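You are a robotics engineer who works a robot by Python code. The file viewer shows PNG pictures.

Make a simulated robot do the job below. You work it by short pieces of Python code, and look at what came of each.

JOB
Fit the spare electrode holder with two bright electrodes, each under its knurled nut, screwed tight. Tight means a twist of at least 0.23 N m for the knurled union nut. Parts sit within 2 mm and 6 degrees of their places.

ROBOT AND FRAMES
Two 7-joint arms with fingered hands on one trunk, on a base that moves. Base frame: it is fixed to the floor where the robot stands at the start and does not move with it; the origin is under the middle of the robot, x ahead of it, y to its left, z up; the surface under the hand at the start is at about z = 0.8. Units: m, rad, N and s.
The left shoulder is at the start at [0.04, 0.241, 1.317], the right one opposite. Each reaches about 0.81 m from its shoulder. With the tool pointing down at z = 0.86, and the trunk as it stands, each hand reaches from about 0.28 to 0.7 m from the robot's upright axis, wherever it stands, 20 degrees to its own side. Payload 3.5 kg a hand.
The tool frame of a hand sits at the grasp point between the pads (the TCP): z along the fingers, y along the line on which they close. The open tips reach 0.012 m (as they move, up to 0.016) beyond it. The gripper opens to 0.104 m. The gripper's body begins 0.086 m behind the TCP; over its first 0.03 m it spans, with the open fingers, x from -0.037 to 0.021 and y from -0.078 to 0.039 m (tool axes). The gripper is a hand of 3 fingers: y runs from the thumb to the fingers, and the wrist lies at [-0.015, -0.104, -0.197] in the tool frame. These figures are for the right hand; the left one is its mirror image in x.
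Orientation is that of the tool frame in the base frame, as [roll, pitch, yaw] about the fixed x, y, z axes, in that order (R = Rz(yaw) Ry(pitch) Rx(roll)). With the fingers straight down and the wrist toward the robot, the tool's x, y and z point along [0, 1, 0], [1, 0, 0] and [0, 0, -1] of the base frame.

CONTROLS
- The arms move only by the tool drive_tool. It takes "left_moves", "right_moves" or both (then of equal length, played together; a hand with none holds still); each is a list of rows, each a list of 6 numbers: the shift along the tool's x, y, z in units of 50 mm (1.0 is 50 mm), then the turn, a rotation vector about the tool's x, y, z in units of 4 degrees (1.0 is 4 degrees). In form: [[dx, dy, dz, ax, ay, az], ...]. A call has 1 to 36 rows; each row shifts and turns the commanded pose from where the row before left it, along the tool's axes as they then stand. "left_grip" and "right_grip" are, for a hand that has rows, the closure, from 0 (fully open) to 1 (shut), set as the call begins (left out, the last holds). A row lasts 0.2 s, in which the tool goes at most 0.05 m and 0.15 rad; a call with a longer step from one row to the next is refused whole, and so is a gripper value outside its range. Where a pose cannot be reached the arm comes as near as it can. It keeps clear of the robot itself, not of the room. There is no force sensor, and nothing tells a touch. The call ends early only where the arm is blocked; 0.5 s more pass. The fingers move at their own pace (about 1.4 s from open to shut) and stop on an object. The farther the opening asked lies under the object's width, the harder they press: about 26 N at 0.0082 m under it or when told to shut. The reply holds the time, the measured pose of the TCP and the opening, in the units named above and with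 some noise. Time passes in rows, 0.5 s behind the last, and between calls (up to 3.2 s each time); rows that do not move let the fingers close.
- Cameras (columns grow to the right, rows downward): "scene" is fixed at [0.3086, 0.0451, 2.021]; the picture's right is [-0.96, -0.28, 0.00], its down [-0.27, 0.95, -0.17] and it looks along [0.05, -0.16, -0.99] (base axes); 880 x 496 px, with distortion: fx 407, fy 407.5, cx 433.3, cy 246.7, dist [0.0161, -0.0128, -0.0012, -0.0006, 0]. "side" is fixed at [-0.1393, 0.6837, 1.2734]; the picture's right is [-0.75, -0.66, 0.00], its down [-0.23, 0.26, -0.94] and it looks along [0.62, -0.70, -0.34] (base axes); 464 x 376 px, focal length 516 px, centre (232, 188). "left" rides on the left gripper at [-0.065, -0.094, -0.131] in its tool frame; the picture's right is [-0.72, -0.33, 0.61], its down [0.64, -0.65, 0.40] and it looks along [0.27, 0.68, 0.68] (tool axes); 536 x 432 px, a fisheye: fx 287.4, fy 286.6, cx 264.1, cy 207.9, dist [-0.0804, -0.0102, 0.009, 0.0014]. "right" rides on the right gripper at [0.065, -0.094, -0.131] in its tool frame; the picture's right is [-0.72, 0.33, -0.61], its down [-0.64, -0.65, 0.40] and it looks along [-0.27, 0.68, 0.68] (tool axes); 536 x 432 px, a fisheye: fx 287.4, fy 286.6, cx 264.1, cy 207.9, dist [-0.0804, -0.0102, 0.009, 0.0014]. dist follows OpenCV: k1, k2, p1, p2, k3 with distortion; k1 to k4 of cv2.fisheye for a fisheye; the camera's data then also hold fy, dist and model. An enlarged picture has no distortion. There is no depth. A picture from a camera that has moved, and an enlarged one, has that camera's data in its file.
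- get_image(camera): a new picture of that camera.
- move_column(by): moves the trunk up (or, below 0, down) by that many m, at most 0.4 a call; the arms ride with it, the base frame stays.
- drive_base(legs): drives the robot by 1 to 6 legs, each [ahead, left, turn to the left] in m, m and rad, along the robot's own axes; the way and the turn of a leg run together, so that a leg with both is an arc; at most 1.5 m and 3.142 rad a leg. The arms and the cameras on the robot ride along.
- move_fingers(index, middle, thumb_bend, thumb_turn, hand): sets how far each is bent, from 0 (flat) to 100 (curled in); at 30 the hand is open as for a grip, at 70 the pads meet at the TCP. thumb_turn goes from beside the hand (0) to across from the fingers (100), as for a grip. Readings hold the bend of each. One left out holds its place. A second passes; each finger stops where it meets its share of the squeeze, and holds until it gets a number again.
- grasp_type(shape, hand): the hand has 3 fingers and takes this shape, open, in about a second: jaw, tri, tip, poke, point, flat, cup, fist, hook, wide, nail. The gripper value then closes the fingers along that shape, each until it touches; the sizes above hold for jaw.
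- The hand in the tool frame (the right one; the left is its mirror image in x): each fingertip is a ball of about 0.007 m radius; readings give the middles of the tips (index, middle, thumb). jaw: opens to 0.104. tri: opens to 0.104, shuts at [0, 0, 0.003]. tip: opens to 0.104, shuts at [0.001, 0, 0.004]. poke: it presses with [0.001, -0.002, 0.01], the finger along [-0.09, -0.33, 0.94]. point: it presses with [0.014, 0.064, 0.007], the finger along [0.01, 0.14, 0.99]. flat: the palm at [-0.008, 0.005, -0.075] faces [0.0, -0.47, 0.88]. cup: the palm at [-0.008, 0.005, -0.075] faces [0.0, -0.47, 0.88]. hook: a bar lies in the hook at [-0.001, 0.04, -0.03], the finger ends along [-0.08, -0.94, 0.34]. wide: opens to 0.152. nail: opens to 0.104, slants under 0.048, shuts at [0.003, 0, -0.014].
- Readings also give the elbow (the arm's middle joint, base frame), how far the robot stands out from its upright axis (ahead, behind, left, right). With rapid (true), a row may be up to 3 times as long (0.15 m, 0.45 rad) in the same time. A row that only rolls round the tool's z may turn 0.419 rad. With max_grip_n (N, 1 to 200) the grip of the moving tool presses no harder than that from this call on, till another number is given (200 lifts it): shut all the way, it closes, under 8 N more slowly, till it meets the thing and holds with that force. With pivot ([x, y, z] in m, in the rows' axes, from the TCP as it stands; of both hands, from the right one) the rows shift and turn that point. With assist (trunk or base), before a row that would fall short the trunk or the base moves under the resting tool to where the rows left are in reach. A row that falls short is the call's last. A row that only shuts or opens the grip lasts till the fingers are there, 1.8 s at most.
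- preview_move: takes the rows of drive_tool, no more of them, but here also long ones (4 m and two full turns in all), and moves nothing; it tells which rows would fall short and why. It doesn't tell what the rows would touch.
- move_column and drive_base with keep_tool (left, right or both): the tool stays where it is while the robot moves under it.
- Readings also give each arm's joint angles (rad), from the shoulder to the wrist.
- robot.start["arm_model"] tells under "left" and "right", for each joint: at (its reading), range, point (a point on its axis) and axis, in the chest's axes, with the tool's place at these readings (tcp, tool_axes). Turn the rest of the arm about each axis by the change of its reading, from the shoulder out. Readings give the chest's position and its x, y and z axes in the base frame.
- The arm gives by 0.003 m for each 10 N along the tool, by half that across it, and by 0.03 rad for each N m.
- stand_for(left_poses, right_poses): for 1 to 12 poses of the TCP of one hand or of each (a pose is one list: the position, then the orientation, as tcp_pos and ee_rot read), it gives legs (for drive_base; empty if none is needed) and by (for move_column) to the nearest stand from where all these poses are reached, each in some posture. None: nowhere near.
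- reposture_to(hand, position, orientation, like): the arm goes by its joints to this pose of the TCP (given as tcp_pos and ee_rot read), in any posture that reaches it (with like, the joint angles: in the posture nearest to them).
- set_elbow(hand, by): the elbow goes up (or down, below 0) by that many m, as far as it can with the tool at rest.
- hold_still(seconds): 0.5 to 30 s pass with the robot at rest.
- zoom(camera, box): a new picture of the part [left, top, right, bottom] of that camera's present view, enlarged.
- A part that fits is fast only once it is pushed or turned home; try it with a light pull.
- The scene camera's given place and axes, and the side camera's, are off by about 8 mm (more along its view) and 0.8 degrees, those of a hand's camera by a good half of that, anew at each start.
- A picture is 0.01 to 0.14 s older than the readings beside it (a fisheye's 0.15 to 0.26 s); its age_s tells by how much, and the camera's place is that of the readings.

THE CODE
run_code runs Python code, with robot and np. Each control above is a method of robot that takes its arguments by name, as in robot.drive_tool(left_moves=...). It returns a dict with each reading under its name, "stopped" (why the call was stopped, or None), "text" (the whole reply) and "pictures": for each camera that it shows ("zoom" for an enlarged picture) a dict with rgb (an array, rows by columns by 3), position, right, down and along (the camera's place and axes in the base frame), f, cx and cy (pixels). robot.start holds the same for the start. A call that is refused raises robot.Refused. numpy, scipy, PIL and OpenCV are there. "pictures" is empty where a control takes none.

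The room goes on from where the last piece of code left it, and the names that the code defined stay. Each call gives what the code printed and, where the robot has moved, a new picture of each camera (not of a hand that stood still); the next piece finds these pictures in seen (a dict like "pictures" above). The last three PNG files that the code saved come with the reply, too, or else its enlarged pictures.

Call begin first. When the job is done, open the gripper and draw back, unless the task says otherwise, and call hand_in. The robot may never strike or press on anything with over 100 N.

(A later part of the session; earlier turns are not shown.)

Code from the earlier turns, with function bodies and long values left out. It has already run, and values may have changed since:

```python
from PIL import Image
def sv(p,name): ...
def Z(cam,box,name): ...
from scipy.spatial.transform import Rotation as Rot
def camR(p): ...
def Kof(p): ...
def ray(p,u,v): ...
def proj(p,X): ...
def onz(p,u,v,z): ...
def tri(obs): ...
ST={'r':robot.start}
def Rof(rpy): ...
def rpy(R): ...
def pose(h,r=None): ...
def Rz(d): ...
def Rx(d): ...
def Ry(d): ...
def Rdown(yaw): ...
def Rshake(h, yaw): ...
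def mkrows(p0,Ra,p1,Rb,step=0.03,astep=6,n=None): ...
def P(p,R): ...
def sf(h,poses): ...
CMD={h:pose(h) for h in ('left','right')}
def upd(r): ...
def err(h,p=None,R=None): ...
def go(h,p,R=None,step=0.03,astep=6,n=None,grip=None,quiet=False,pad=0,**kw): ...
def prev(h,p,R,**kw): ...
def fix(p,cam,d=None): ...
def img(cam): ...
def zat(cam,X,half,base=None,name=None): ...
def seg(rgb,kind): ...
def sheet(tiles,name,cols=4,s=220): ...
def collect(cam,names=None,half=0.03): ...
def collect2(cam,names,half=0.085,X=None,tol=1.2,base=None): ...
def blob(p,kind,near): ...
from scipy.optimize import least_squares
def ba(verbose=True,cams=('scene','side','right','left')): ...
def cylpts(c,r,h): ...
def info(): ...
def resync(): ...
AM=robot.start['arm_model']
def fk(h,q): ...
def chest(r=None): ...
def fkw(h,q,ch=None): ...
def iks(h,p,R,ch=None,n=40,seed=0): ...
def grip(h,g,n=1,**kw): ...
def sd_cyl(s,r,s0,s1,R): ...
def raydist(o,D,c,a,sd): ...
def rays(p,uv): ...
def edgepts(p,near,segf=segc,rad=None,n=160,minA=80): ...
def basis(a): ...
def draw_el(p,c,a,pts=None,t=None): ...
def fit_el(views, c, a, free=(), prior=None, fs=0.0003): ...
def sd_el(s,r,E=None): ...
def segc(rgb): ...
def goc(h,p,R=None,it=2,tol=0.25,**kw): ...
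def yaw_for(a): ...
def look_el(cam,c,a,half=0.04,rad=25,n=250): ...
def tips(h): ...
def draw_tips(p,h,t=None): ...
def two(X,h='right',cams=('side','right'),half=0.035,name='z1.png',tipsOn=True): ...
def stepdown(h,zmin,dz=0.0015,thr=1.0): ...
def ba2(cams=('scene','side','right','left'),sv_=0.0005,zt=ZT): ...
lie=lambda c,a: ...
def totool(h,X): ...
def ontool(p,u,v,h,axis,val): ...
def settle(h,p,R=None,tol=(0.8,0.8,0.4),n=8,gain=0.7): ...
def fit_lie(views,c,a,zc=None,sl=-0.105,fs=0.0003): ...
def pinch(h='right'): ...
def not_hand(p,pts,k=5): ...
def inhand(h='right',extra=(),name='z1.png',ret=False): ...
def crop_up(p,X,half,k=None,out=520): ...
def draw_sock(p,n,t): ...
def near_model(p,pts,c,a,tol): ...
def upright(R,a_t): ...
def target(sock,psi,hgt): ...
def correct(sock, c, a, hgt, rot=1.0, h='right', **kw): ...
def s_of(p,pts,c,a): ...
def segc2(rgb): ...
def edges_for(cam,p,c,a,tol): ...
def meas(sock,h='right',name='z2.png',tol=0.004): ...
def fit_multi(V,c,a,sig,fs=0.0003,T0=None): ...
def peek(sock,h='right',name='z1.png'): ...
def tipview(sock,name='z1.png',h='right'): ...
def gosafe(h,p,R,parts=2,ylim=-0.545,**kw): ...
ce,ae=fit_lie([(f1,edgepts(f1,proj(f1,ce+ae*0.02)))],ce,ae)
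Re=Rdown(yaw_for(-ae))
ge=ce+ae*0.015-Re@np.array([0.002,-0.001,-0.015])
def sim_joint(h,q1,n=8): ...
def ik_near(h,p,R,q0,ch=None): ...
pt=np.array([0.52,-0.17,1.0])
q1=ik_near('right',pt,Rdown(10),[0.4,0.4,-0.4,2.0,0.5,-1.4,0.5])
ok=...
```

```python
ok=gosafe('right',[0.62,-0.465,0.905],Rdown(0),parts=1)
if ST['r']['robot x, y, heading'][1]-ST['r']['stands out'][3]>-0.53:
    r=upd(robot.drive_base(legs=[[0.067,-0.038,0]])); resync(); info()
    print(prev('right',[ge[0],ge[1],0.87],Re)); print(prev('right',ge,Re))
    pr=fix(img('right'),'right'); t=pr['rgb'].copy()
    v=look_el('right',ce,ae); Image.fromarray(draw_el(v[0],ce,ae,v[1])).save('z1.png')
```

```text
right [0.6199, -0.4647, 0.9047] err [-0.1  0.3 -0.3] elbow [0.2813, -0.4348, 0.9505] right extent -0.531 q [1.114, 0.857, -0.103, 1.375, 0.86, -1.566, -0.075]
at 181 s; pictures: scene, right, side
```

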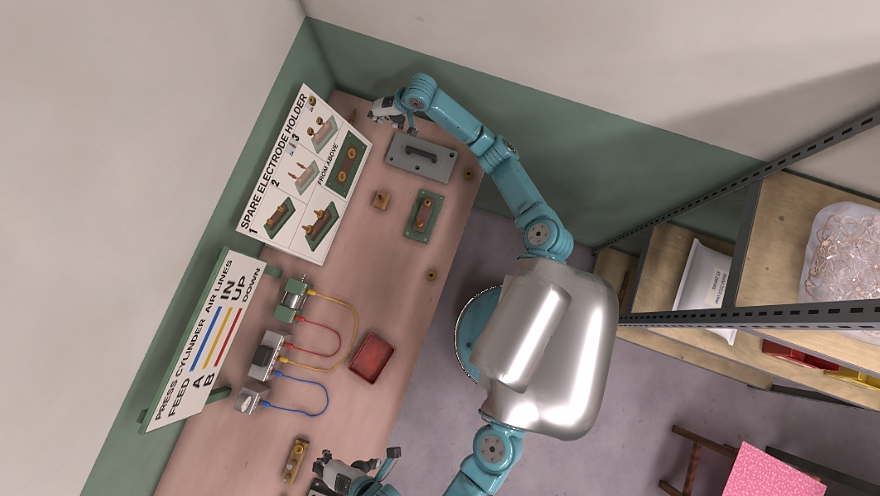

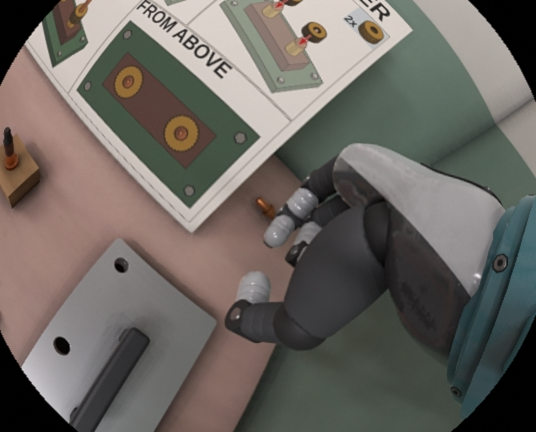

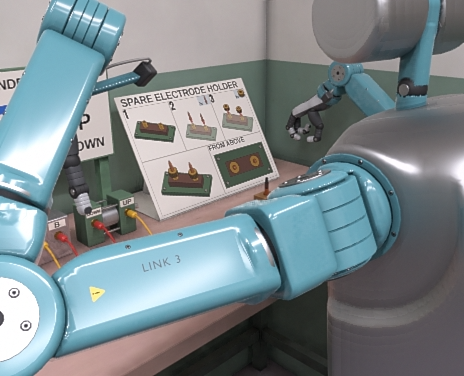

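```python
r=upd(robot.drive_base(legs=[[0.068,-0.035,0]])); resync(); info()
print(prev('right',[ge[0],ge[1],0.87],Re)); print(prev('right',ge,Re))
v=look_el('right',ce,ae); Image.fromarray(draw_el(v[0],ce,ae,v[1])).save('z1.png')
Z('scene',[320,50,460,170],'z2.png')
```

```text
base [0.0666, -0.0069, 0.003] out [0.681, 0.24, 0.601, 0.559] chest [0.1636, -0.0045, 1.0683] [ 0.2644 -0.0002  0.9644] travel [-0.162, 0.592]
left [0.4894, 0.3575, 1.0511] [-3.134, 0.0, 1.743] elbow [0.2833, 0.5255, 1.0504] q [1.431, 1.278, -0.281, 2.262, 1.464, -2.007, 0.913]
right [0.6884, -0.501, 0.9027] [-3.141, -0.001, 1.566] elbow [0.3521, -0.4726, 0.952] q [1.114, 0.857, -0.105, 1.375, 0.859, -1.566, -0.075]
every row is in reach
right fingertips at the last pose, as now bent (base frame): [[0.785, -0.503, 0.884], [0.763, -0.514, 0.918], [0.747, -0.503, 0.886]]
every row is in reach
right fingertips at the last pose, as now bent (base frame): [[0.785, -0.503, 0.807], [0.763, -0.514, 0.841], [0.747, -0.503, 0.809]]
at 182 s; pictures: scene, right, left, side, z1.png, z2.png
```

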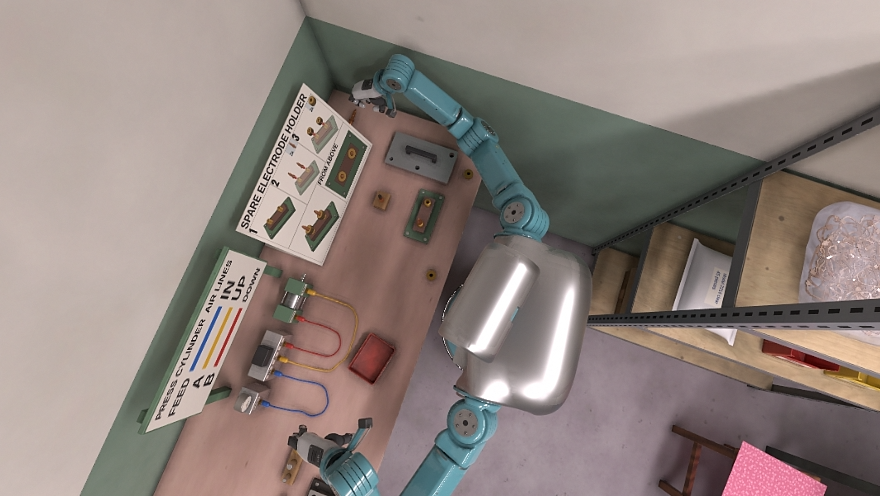

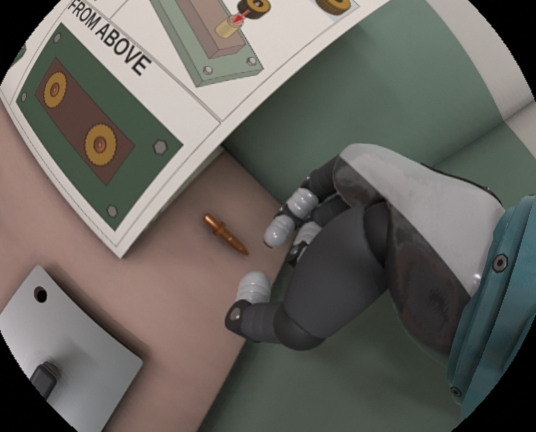

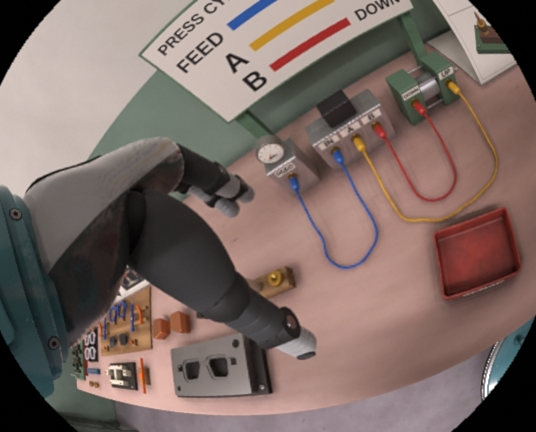

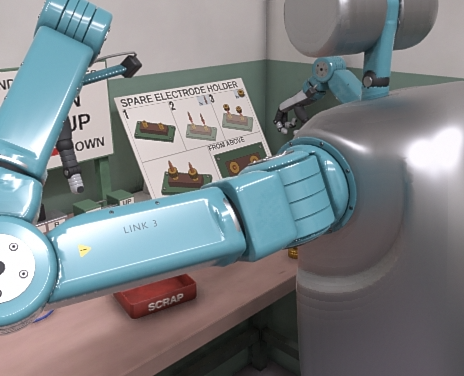

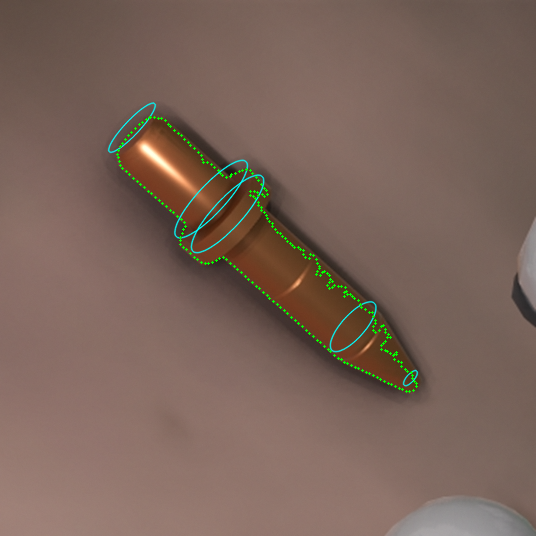

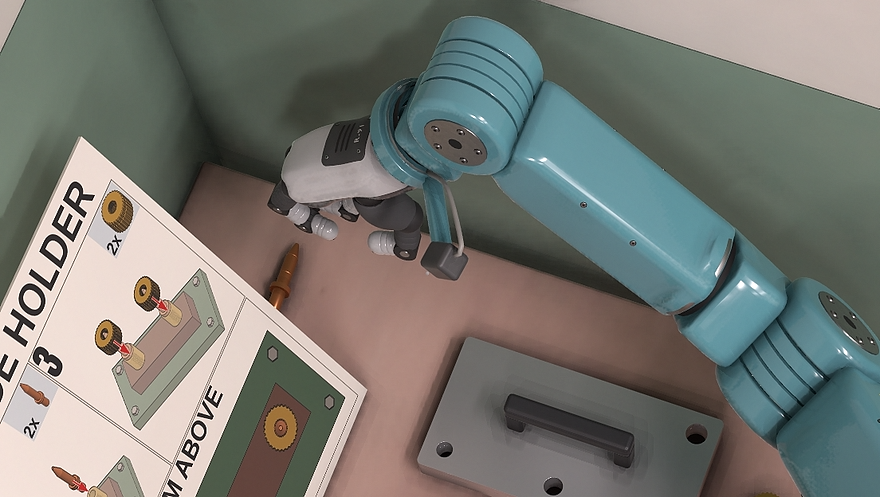

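```python
ce,ae=fit_lie([v],ce,ae); Re=Rdown(yaw_for(-ae)); ge=ce+ae*0.014-Re@pinch(); print(ge)
ok=gosafe('right',[ge[0]-0.012,ge[1],0.84],Re,parts=3,ylim=-0.578,step=0.015,pad=1)
v=look_el('right',ce,ae); v=(v[0],not_hand(v[0],v[1])); ce,ae=fit_lie([v],ce,ae); Image.fromarray(draw_el(v[0],ce,ae,v[1])).save('z1.png')
Z('scene',[320,50,500,200],'z2.png')
```

```text
lie c [ 0.7646 -0.4905  0.8094] a [-0.0039 -0.9945 -0.105 ] yaw -180.2 median 0.405
[ 0.7651 -0.5067  0.7939]
right [0.7106, -0.5014, 0.8837] err [0.6 1.5 1.9] elbow [0.3623, -0.461, 0.9518] right extent -0.559 q [1.152, 0.81, -0.147, 1.258, 0.822, -1.492, -0.122]
right [0.7314, -0.5024, 0.8618] err [-0.2  2.4  0.9] elbow [0.3765, -0.4478, 0.952] right extent -0.562 q [1.197, 0.759, -0.182, 1.124, 0.789, -1.412, -0.178]
right [0.753, -0.5059, 0.8415] err [-0.1  0.8  1.5] elbow [0.3922, -0.4336, 0.9569] right extent -0.566 q [1.262, 0.703, -0.216, 0.953, 0.759, -1.319, -0.246]
lie c [ 0.7667 -0.4921  0.8094] a [ 0.0021 -0.9945 -0.105 ] yaw -179.9 median 0.253
at 185 s; pictures: scene, right, side, z1.png, z2.png
```

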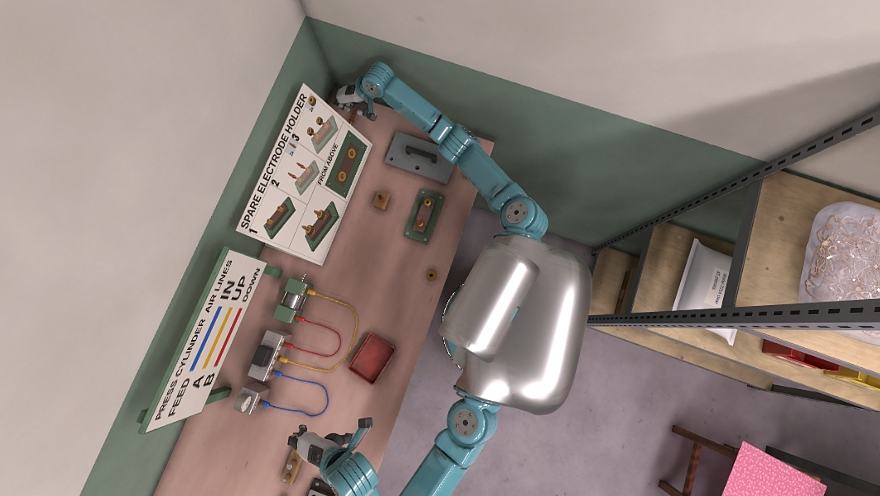

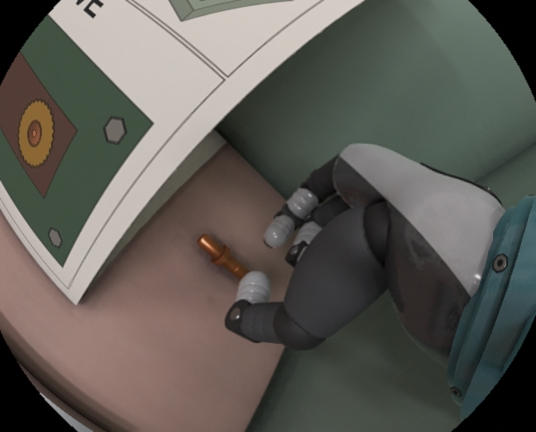

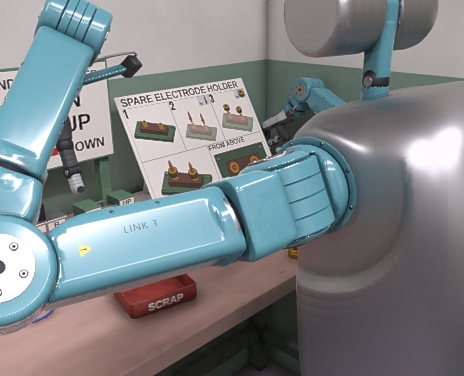

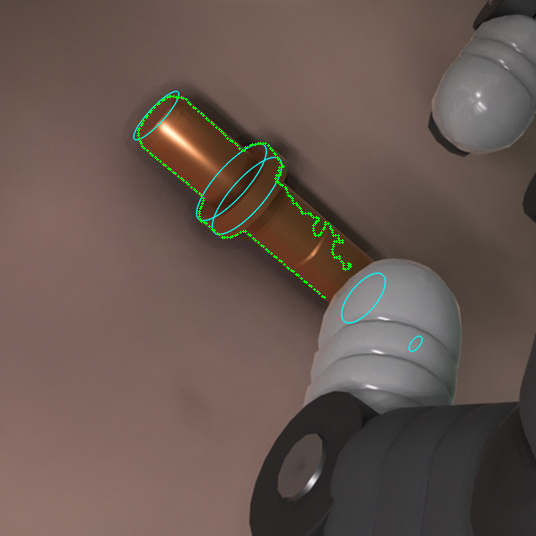

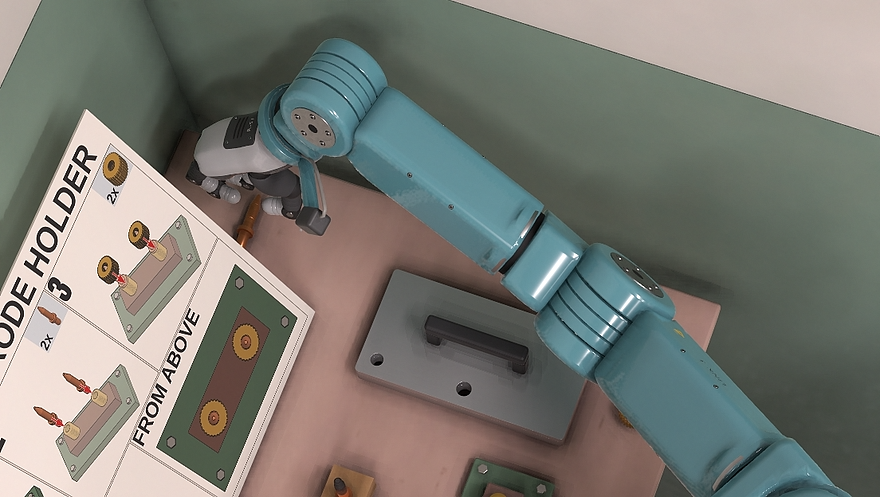

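```python
r=upd(robot.set_elbow(hand='right',by=0.025)); print(r['right_elbow'],r['stands out'])
Re=Rdown(yaw_for(-ae)); ge=ce+ae*0.014-Re@pinch(); print(ge)
goc('right',[ge[0],ge[1],0.808],Re,it=1,step=0.01); print(ST['r']['stands out'])
v=look_el('right',ce,ae); v=(v[0],not_hand(v[0],v[1])); cf,af,_=fit_el([v],ce,ae,prior=lambda c,a:np.array([(a[2]+0.1)/1e-2])); Image.fromarray(draw_el(v[0],cf,af,v[1])).save('z1.png')
Image.fromarray(draw_tips(fix(zat('scene',ce+ae*0.014,0.05),'scene'),'right')).save('z2.png')
```

```text
[0.3798, -0.4531, 0.9792] [0.746, 0.24, 0.601, 0.557]
[ 0.7674 -0.5082  0.7939]
right at [ 0.7683 -0.5076  0.8085] err [0.9 0.6 0.5] [0.2 0.  0.2] w 0.0226 elbow [0.3983, -0.4392, 0.9781]
[0.761, 0.24, 0.602, 0.563]
fit c [ 0.7689 -0.4909  0.8105] a [ 0.0179 -0.9918 -0.1269] median res mm 0.172
at 188 s; pictures: scene, right, side, z1.png, z2.png
```

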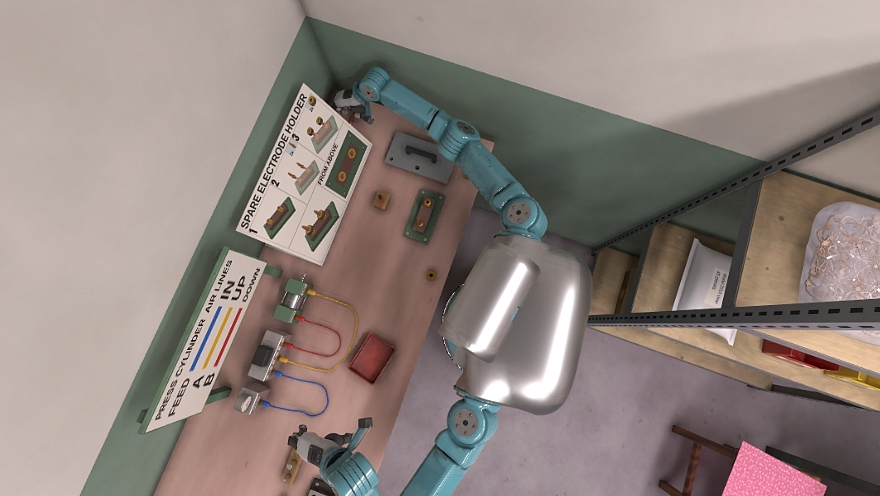

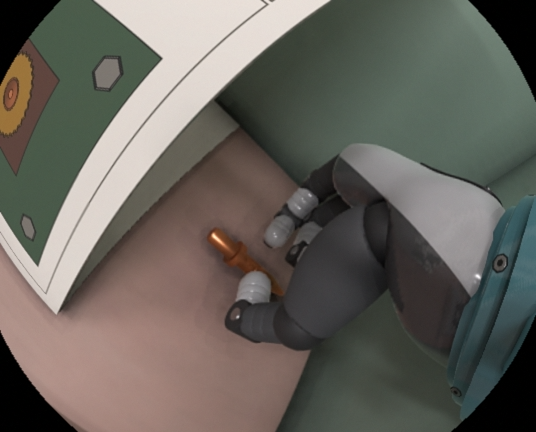

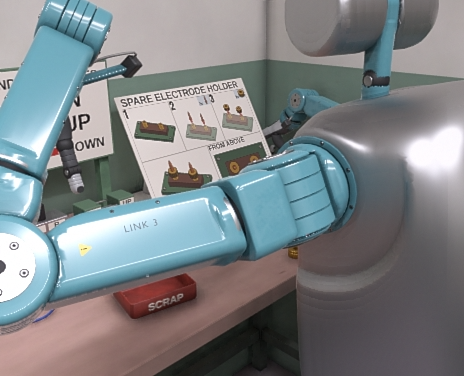

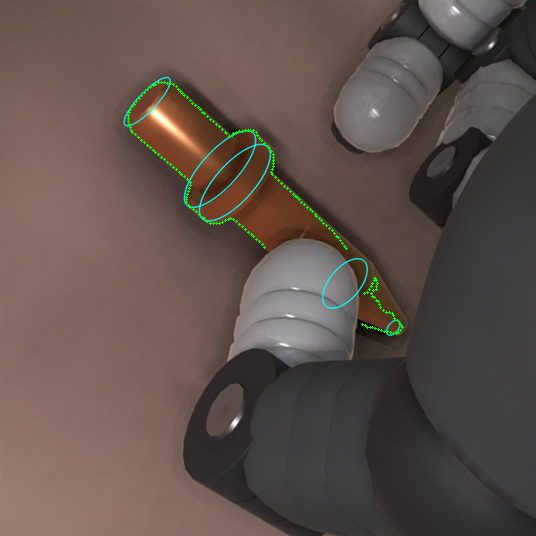

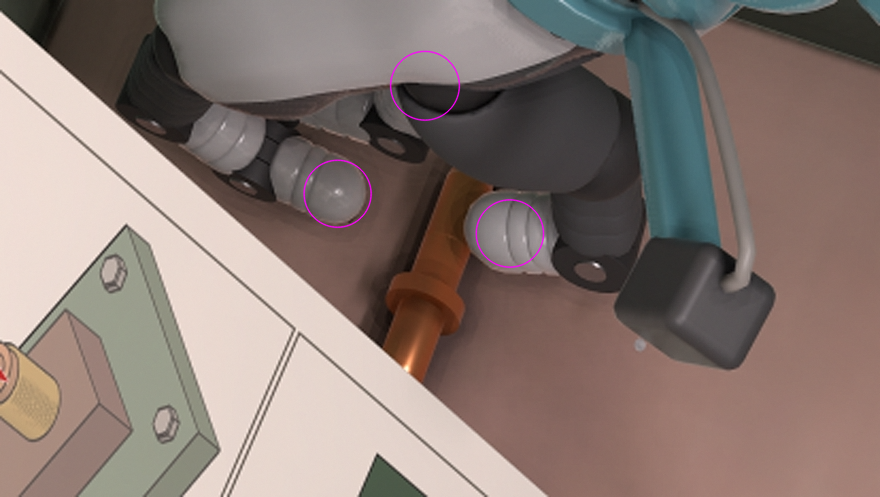

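```python
ge=np.array([0.7682,-0.5072,0])
goc('right',[ge[0],ge[1],0.799],step=0.005,it=0); settle('right',[ge[0],ge[1],0.799],tol=(0.9,0.9,1.5),n=4)
def touchdown(h,zmin,dz=0.0012):
    # contact: the tool no longer follows the aim
    e0=[]; 
    while pose(h)[0][2]>zmin:
        z0=pose(h)[0][2]; go(h,CMD[h][0]-[0,0,dz],quiet=True,pad=1); e=err(h)[0]; print(pose(h)[0],e.round(1),ST['r'][h+'_fingertips'][0][2],ST['r'][h+'_fingertips'][2][2])
        e0.append(z0-pose(h)[0][2])
        if len(e0)>=3 and sum(e0[-3:])<0.0009: print('touch'); return True
    return False
t=touchdown('right',0.789)
```

```text
right at [ 0.7684 -0.5081  0.7996] err [ 0.2 -0.9  0.6] [0.1 0.  0.2] w 0.0226 elbow [0.3991, -0.434, 0.975]
right at [ 0.7678 -0.5074  0.7981] err [-0.4 -0.2 -0.9] [0.1 0.  0.2] tries 1
[ 0.7688 -0.5078  0.797 ] [-0.1  0.4  0.1] -0.0128 -0.0153
[ 0.7678 -0.5069  0.7977] [-1.1  1.3  2. ] -0.0128 -0.0153
[ 0.7687 -0.5074  0.7955] [-0.2  0.8  1. ] -0.0128 -0.0153
[ 0.7692 -0.5087  0.7942] [ 0.3 -0.5  0.9] -0.0128 -0.0153
[ 0.7685 -0.5077  0.7936] [-0.4  0.5  1.5] -0.0128 -0.0153
[ 0.7684 -0.5069  0.7927] [-0.5  1.3  1.8] -0.0145 -0.0153
[ 0.7681 -0.5066  0.7924] [-0.8  1.6  2.7] -0.0136 -0.0153
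[ 0.7686 -0.5069  0.7937] [-0.3  1.3  5.2] -0.0142 -0.0153
touch
at 194 s; pictures: scene, right, side
```

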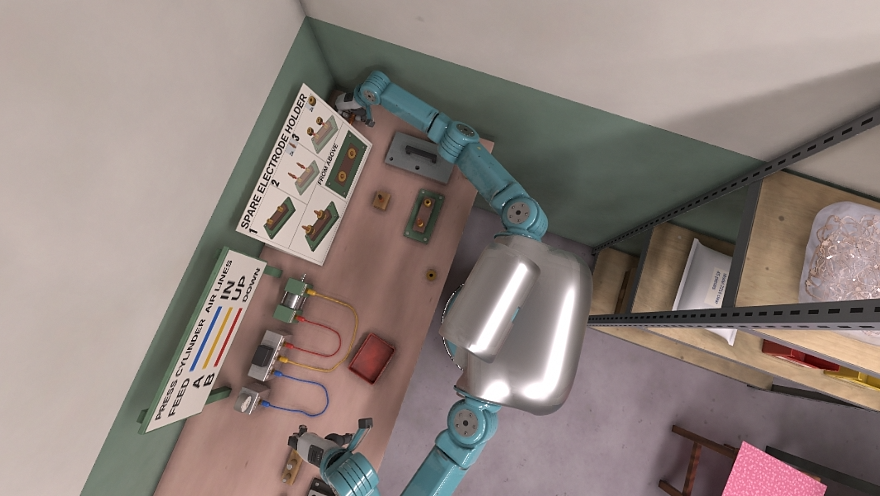

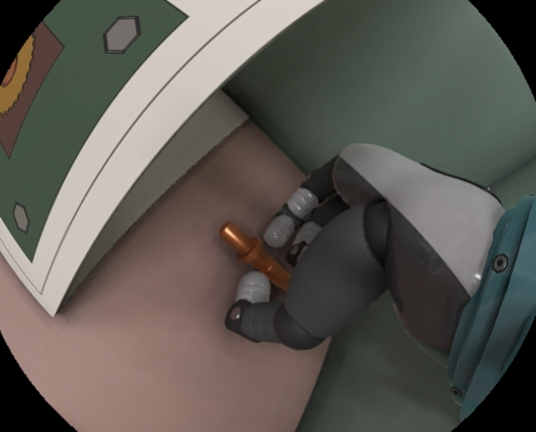

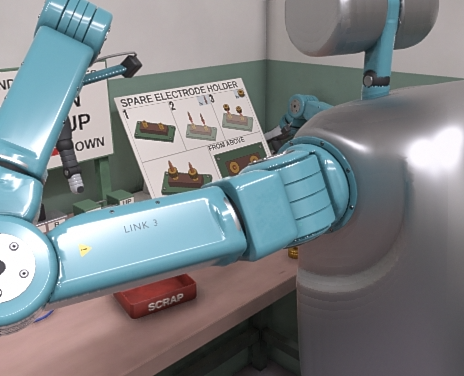

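```python
go('right',CMD['right'][0]+[0,0,0.003],pad=1)
grip('right',1.0,max_grip_n=5); upd(robot.hold_still(seconds=1)); print(pose('right')[0],ST['r']['right_width'],ST['r']['right_fingertips'])
ps=two(ce+ae*0.014,cams=('scene','right'),tipsOn=False)
```

```text
right at [ 0.7685 -0.5069  0.7941] err mm [-0.4  1.3  2.6] deg [ 0.2 -0.   0.1] w 0.0225 t 194.0
grip 1.0 w 0.0066 [[0.003, 0.0095, -0.0142], [-0.0088, -0.0042, -0.0484], [0.0022, -0.0119, -0.015]] [75.0, 93.0, 50.0, 100.0]
[ 0.7678 -0.5072  0.7938] 0.0047 [[0.0043, 0.0073, -0.014], [-0.0087, -0.0031, -0.0552], [0.0022, -0.0119, -0.015]]
at 196 s; pictures: scene, right, side, z1.png
```

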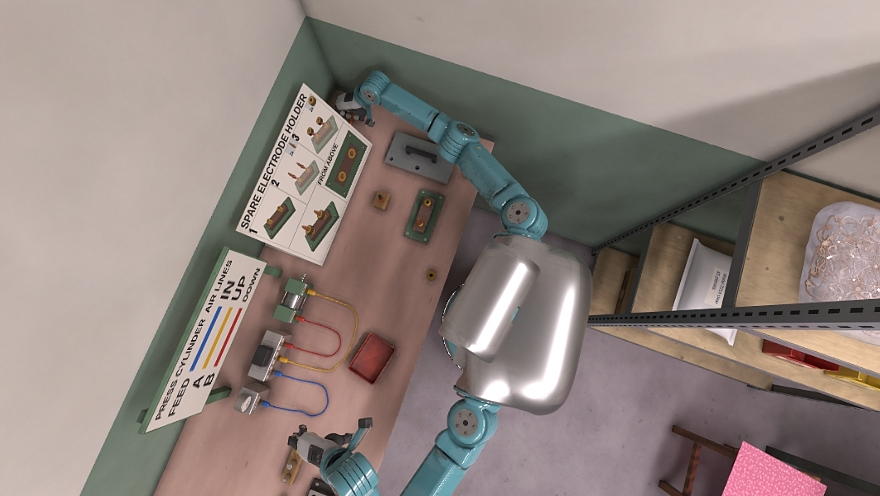

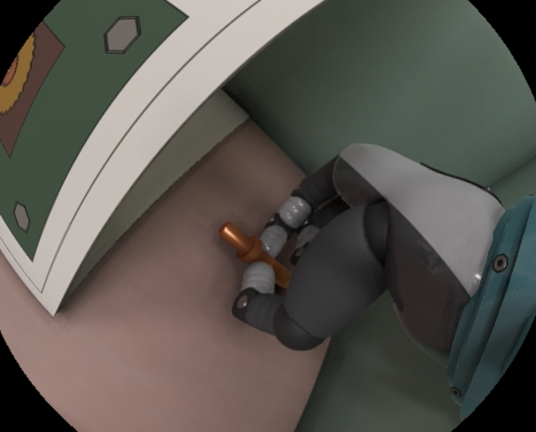

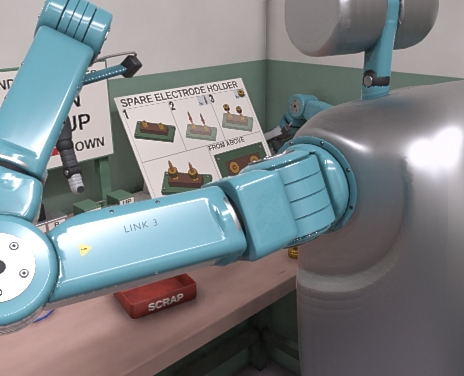

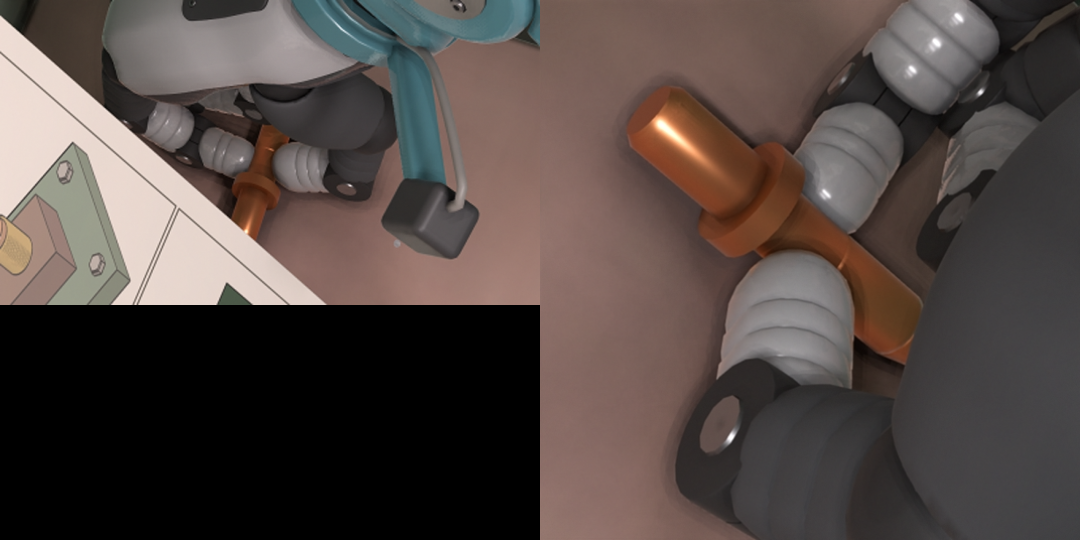

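```python
go('right',CMD['right'][0]+[-0.004,0,0.022],step=0.006,pad=1); print(ST['r']['right_fingertips'])
IH=[np.array([0.016,0,-0.014]),np.array([-1.,0,0.08])]; IH[1]/=np.linalg.norm(IH[1])
inhand(extra=('scene',))
```

```text
right at [ 0.7641 -0.5081  0.8148] err mm [-0.8  0.1  1.3] deg [0.2 0.  0. ] w 0.0047 t 197.4
[[0.0033, 0.0083, -0.0128], [-0.0088, -0.0026, -0.057], [0.0022, -0.0119, -0.015]]
fit c [ 0.764  -0.4924  0.8269] a [ 0.0585 -0.9935 -0.0978] median res mm 0.15
in hand c [ 0.0157 -0.0001 -0.0121] a [-0.9939  0.0564  0.0948] tips [0.0033, 0.0083, -0.0128] [0.0022, -0.0119, -0.015] w 0.0047
at 197 s; pictures: scene, right, side, z1.png
```

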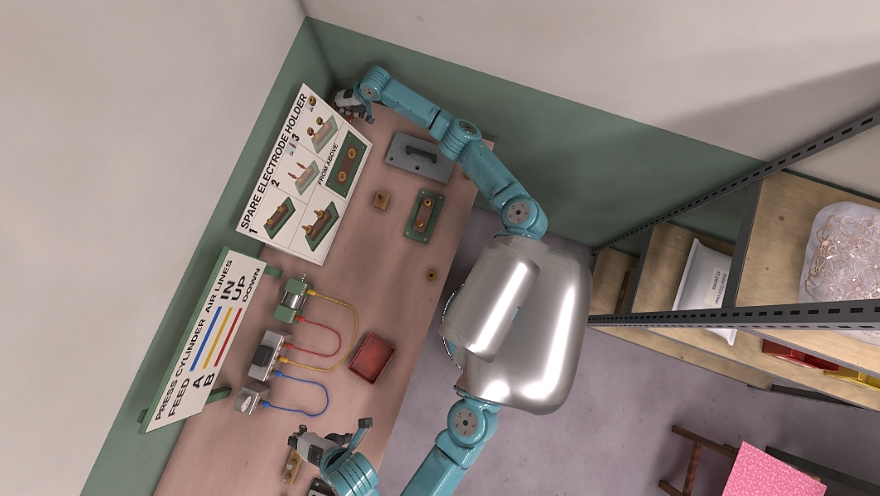

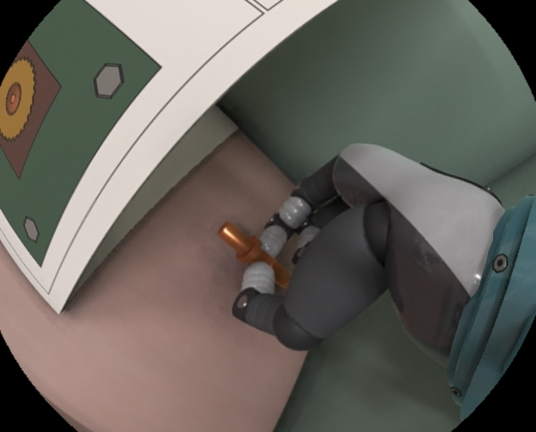

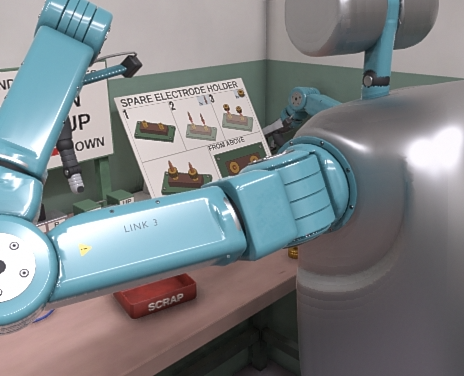

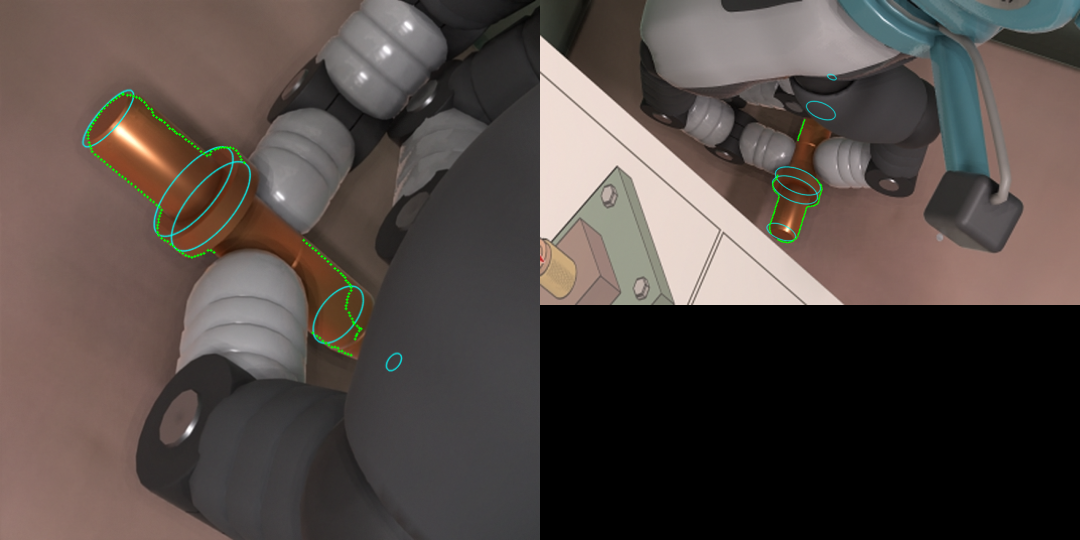

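```python
ok=gosafe('right',[0.745,-0.505,0.86],Re,parts=1,step=0.012)
r=upd(robot.drive_base(legs=[[-0.075,0.004,0],[0,0.035,0]])); resync(); info()
r=upd(robot.move_column(by=0.10)); resync(); info()
ok=gosafe('right',[0.60,-0.40,0.95],Rdown(0),parts=1,step=0.025)
if ok: ok=gosafe('right',[0.54,-0.06,0.93],Rdown(0),parts=3,step=0.025)
inhand()
```

```text
right [0.7432, -0.5043, 0.8606] err [-1.8  0.7  0.6] elbow [0.378, -0.4632, 0.9808] right extent -0.563 q [1.321, 0.852, -0.497, 1.026, 0.99, -1.272, -0.131]
base [-0.0082, 0.036, 0.003] out [0.728, 0.24, 0.602, 0.556] chest [0.0875, 0.0353, 1.069] [0.2628 0.0004 0.9648] travel [-0.163, 0.591]
left [0.414, 0.3966, 1.0507] [-3.134, 0.003, 1.742] elbow [0.2055, 0.5633, 1.0497] q [1.426, 1.279, -0.281, 2.262, 1.463, -2.004, 0.911]
right [0.6692, -0.4645, 0.8619] [-3.141, -0.003, 1.573] elbow [0.3026, -0.4211, 0.9821] q [1.323, 0.85, -0.497, 1.021, 0.99, -1.272, -0.134]
base [-0.0082, 0.0361, 0.003] out [0.729, 0.24, 0.591, 0.562] chest [0.0496, 0.0345, 1.1682] [ 0.1595 -0.0002  0.9872] travel [-0.263, 0.491]
left [0.4144, 0.3965, 1.1506] [-3.131, -0.001, 1.741] elbow [0.2002, 0.5505, 1.1423] q [1.36, 1.173, -0.367, 2.161, 1.332, -2.016, 0.848]
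right [0.6692, -0.4653, 0.959] [-3.136, -0.004, 1.576] elbow [0.3113, -0.3786, 1.1037] q [1.365, 0.634, -0.309, 0.667, 0.745, -1.253, -0.342]
right [0.5991, -0.4006, 0.9514] err [-0.9 -0.6  1.4] elbow [0.2412, -0.4104, 1.0257] right extent -0.484 q [0.922, 0.766, -0.206, 1.449, 0.775, -1.45, 0.058]
right [0.5788, -0.2847, 0.9446] err [-1.2  2.   1.3] elbow [0.2493, -0.3811, 0.9951] right extent -0.453 q [0.86, 0.648, -0.302, 1.751, 0.632, -1.585, 0.347]
right [0.5598, -0.1729, 0.939] err [-0.2  0.4  2.3] elbow [0.2749, -0.3269, 0.9735] right extent -0.397 q [0.885, 0.456, -0.478, 1.89, 0.445, -1.724, 0.565]
right [0.5405, -0.0594, 0.9312] err [0.5 0.6 1.2] elbow [0.2931, -0.2559, 0.9683] right extent -0.318 q [0.927, 0.218, -0.674, 1.876, 0.253, -1.824, 0.731]
fit c [ 0.5404 -0.0446  0.9458] a [ 0.0179 -0.9962 -0.0856] median res mm 0.114
in hand c [ 0.0148 -0.     -0.0145] a [-0.9962  0.0185  0.0846] tips [0.0037, 0.0065, -0.0143] [0.0032, -0.0121, -0.0149] w 0.0053
at 208 s; pictures: scene, right, left, side, z1.png
```

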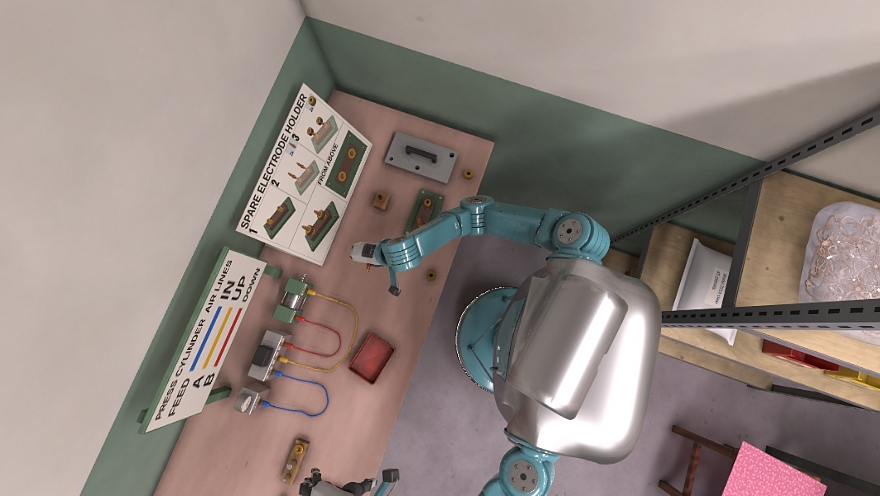

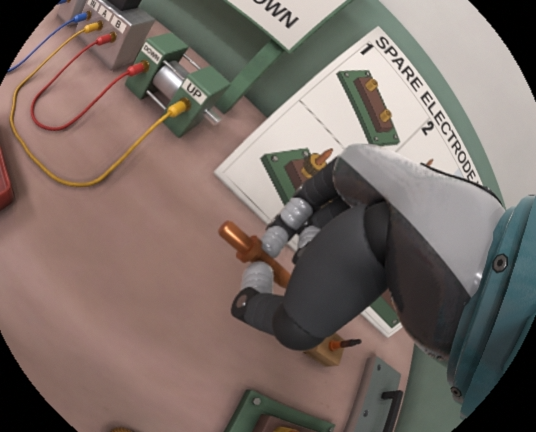

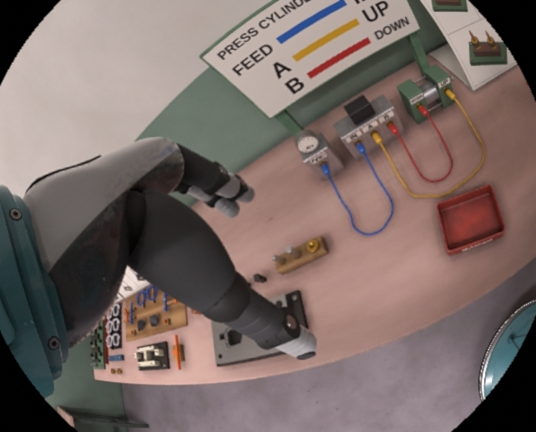

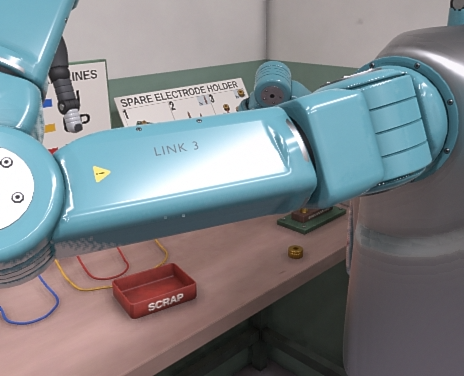

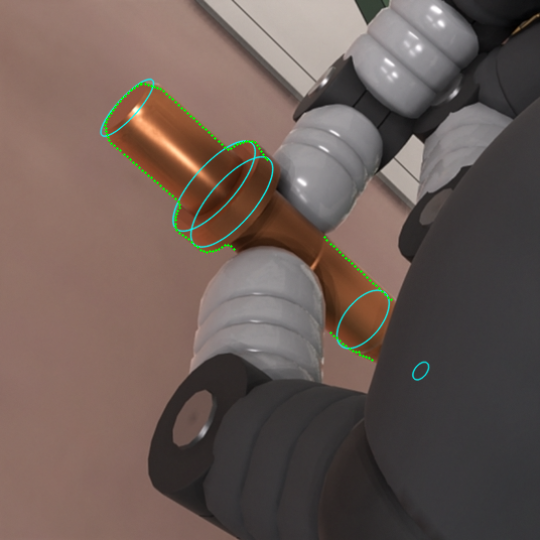

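```python
def prev_path(h,wps):
    p0,Ra=CMD[h]; rows=[]
    for p,R in wps: rows+=mkrows(p0,Ra,np.array(p,float),R,step=0.15,astep=24); p0,Ra=np.array(p,float),R
    return robot.preview_move(**{h+'_moves':rows})['text'].split('\n')[0]
for X in ([0.50,-0.03],[0.48,-0.06]):
  for ya in (-60,-75,-90):
    yb=ya+180; hi=X+[0.86]; lo=X+[0.793]
    print(X,ya,prev_path('right',[(hi,Rdown(ya)),(lo,Rdown(ya)),(hi,Rdown(ya)),(hi,Rdown(ya+90)),(hi,Rdown(yb)),(lo,Rdown(yb))]))
```

```text
[0.5, -0.03] -60 every row is in reach
[0.5, -0.03] -75 every row is in reach
[0.5, -0.03] -90 every row is in reach
[0.48, -0.06] -60 every row is in reach
[0.48, -0.06] -75 every row is in reach
[0.48, -0.06] -90 every row is in reach
at 208 s; pictures: scene, side
```

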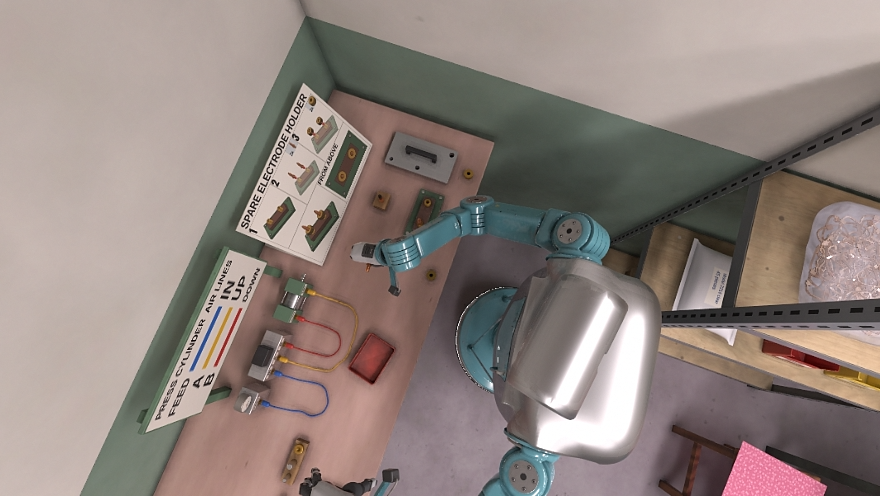

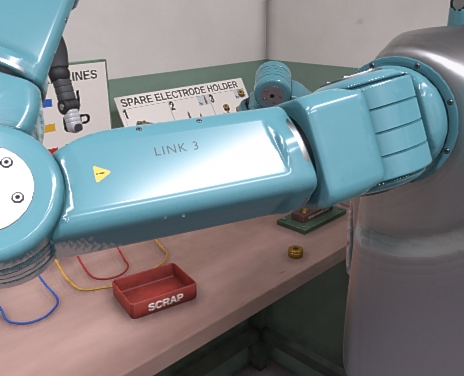

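```python
ok=gosafe('right',[0.50,-0.03,0.88],Rdown(-75),parts=3,step=0.025,astep=6)
if ok: ok=gosafe('right',[0.50,-0.03,0.805],Rdown(-75),parts=2,step=0.015)
c,a=inhand(extra=('side',))
print('lowest collar',c[2]-0.0078,'shoulder',(c+a*0.0316)[2]-0.005)
```

```text
right [0.5256, -0.0488, 0.9143] err [-1.1  1.2  1. ] elbow [0.3223, -0.2583, 1.0061] right extent -0.32 q [1.119, 0.25, -1.025, 1.805, 0.305, -1.991, 1.389]
right [0.5121, -0.039, 0.8975] err [-1.2  1.   0.8] elbow [0.3638, -0.2351, 1.0904] right extent -0.292 q [1.473, 0.201, -1.491, 1.623, 0.789, -2.016, 2.152]
right [0.4989, -0.0293, 0.8818] err [-1.1  0.7  1.8] elbow [0.3688, -0.1939, 1.1178] right extent -0.264 q [1.583, 0.056, -1.667, 1.393, 1.124, -2.016, 2.606]
right [0.4994, -0.029, 0.843] err [-0.6  1.   0.5] elbow [0.3668, -0.1857, 1.1181] right extent -0.263 q [1.599, 0.024, -1.815, 1.34, 1.189, -1.878, 2.644]
right [0.4997, -0.0292, 0.807] err [-0.3  0.8  2. ] elbow [0.3678, -0.1796, 1.0977] right extent -0.263 q [1.541, -0.003, -1.869, 1.269, 1.155, -1.806, 2.642]
fit c [ 0.5161 -0.0221  0.823 ] a [-0.8663 -0.4218 -0.2676] median res mm 0.651
in hand c [ 0.0176 -0.0025 -0.016 ] a [-0.9464  0.1806  0.2677] tips [0.004, 0.0071, -0.0144] [0.0026, -0.0132, -0.0145] w 0.0042
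lowest collar 0.815181749211912 shoulder 0.8095251506280866
at 215 s; pictures: scene, right, side, z1.png
```

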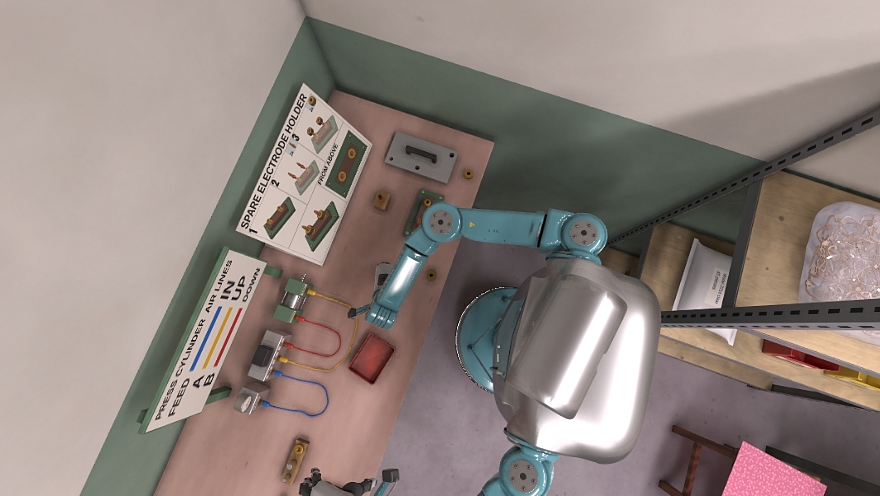

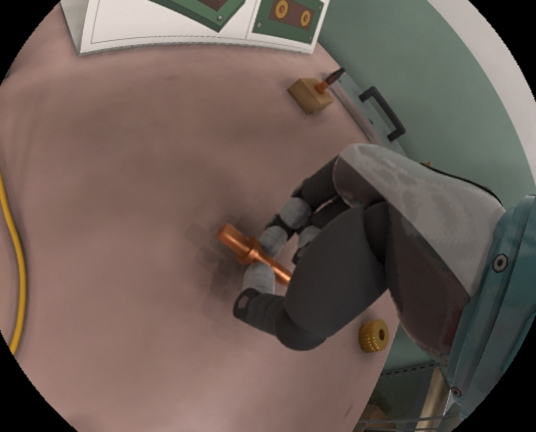

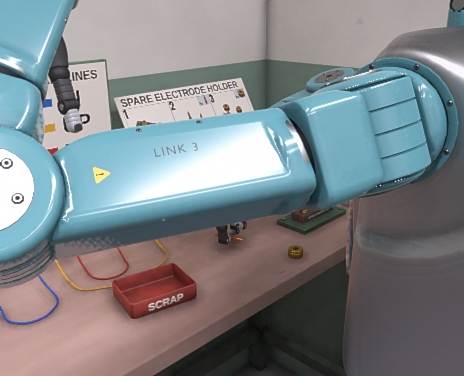

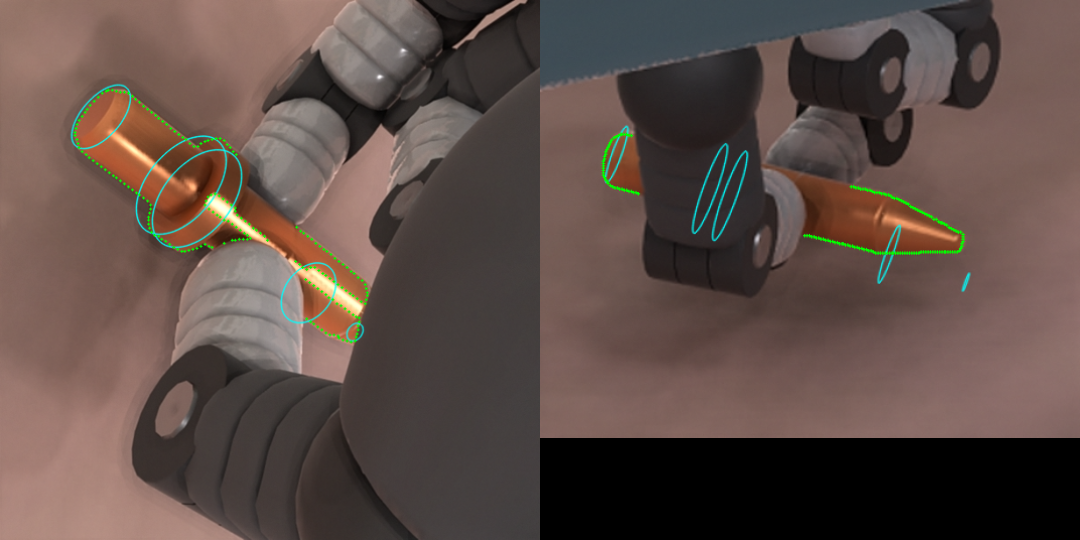

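```python
go('right',CMD['right'][0]-[0,0,0.009],step=0.003,pad=1)
touchdown('right',0.7936)
grip('right',0.88); grip('right',0.78)
go('right',CMD['right'][0]+[0,0,0.06],step=0.012,pad=2)
ce=np.array([0.514,-0.025,0.8094]); ae=np.array([-0.96,-0.26,-0.1])
vs=look_el('side',ce,ae); ce,ae=fit_lie([vs],ce,ae); Image.fromarray(draw_el(vs[0],ce,ae,vs[1])).save('z1.png')
```

```text
right at [ 0.5004 -0.0295  0.7964] err mm [0.4 0.5 0.4] deg [-0.3 -0.1  0.1] w 0.0039 t 215.8
[ 0.5005 -0.0283  0.7961] [0.5 1.7 1.3] -0.0144 -0.0145
[ 0.5008 -0.0295  0.7945] [0.8 0.5 0.9] -0.0144 -0.0145
[ 0.5001 -0.0288  0.7939] [0.1 1.2 1.5] -0.0144 -0.0145
[ 0.4999 -0.0294  0.7929] [-0.1  0.6  1.7] -0.0144 -0.0145
grip 0.88 w 0.0134 [[0.0038, 0.0115, -0.0133], [-0.0088, -0.0026, -0.057], [0.0038, -0.017, -0.0151]] [74.0, 99.0, 50.0, 100.0]
grip 0.78 w 0.0231 [[0.0028, 0.017, -0.0154], [-0.0091, -0.0033, -0.0489], [0.003, -0.0189, -0.0159]] [72.0, 94.0, 50.0, 100.0]
right at [ 0.4989 -0.0295  0.8539] err mm [-1.1  0.5  2.7] deg [-0.3 -0.1 -0. ] w 0.0222 t 221.5
lie c [ 0.5191 -0.0242  0.8094] a [-0.9594 -0.2619 -0.105 ] yaw -254.7 median 0.224
at 221 s; pictures: scene, right, side, z1.png
```

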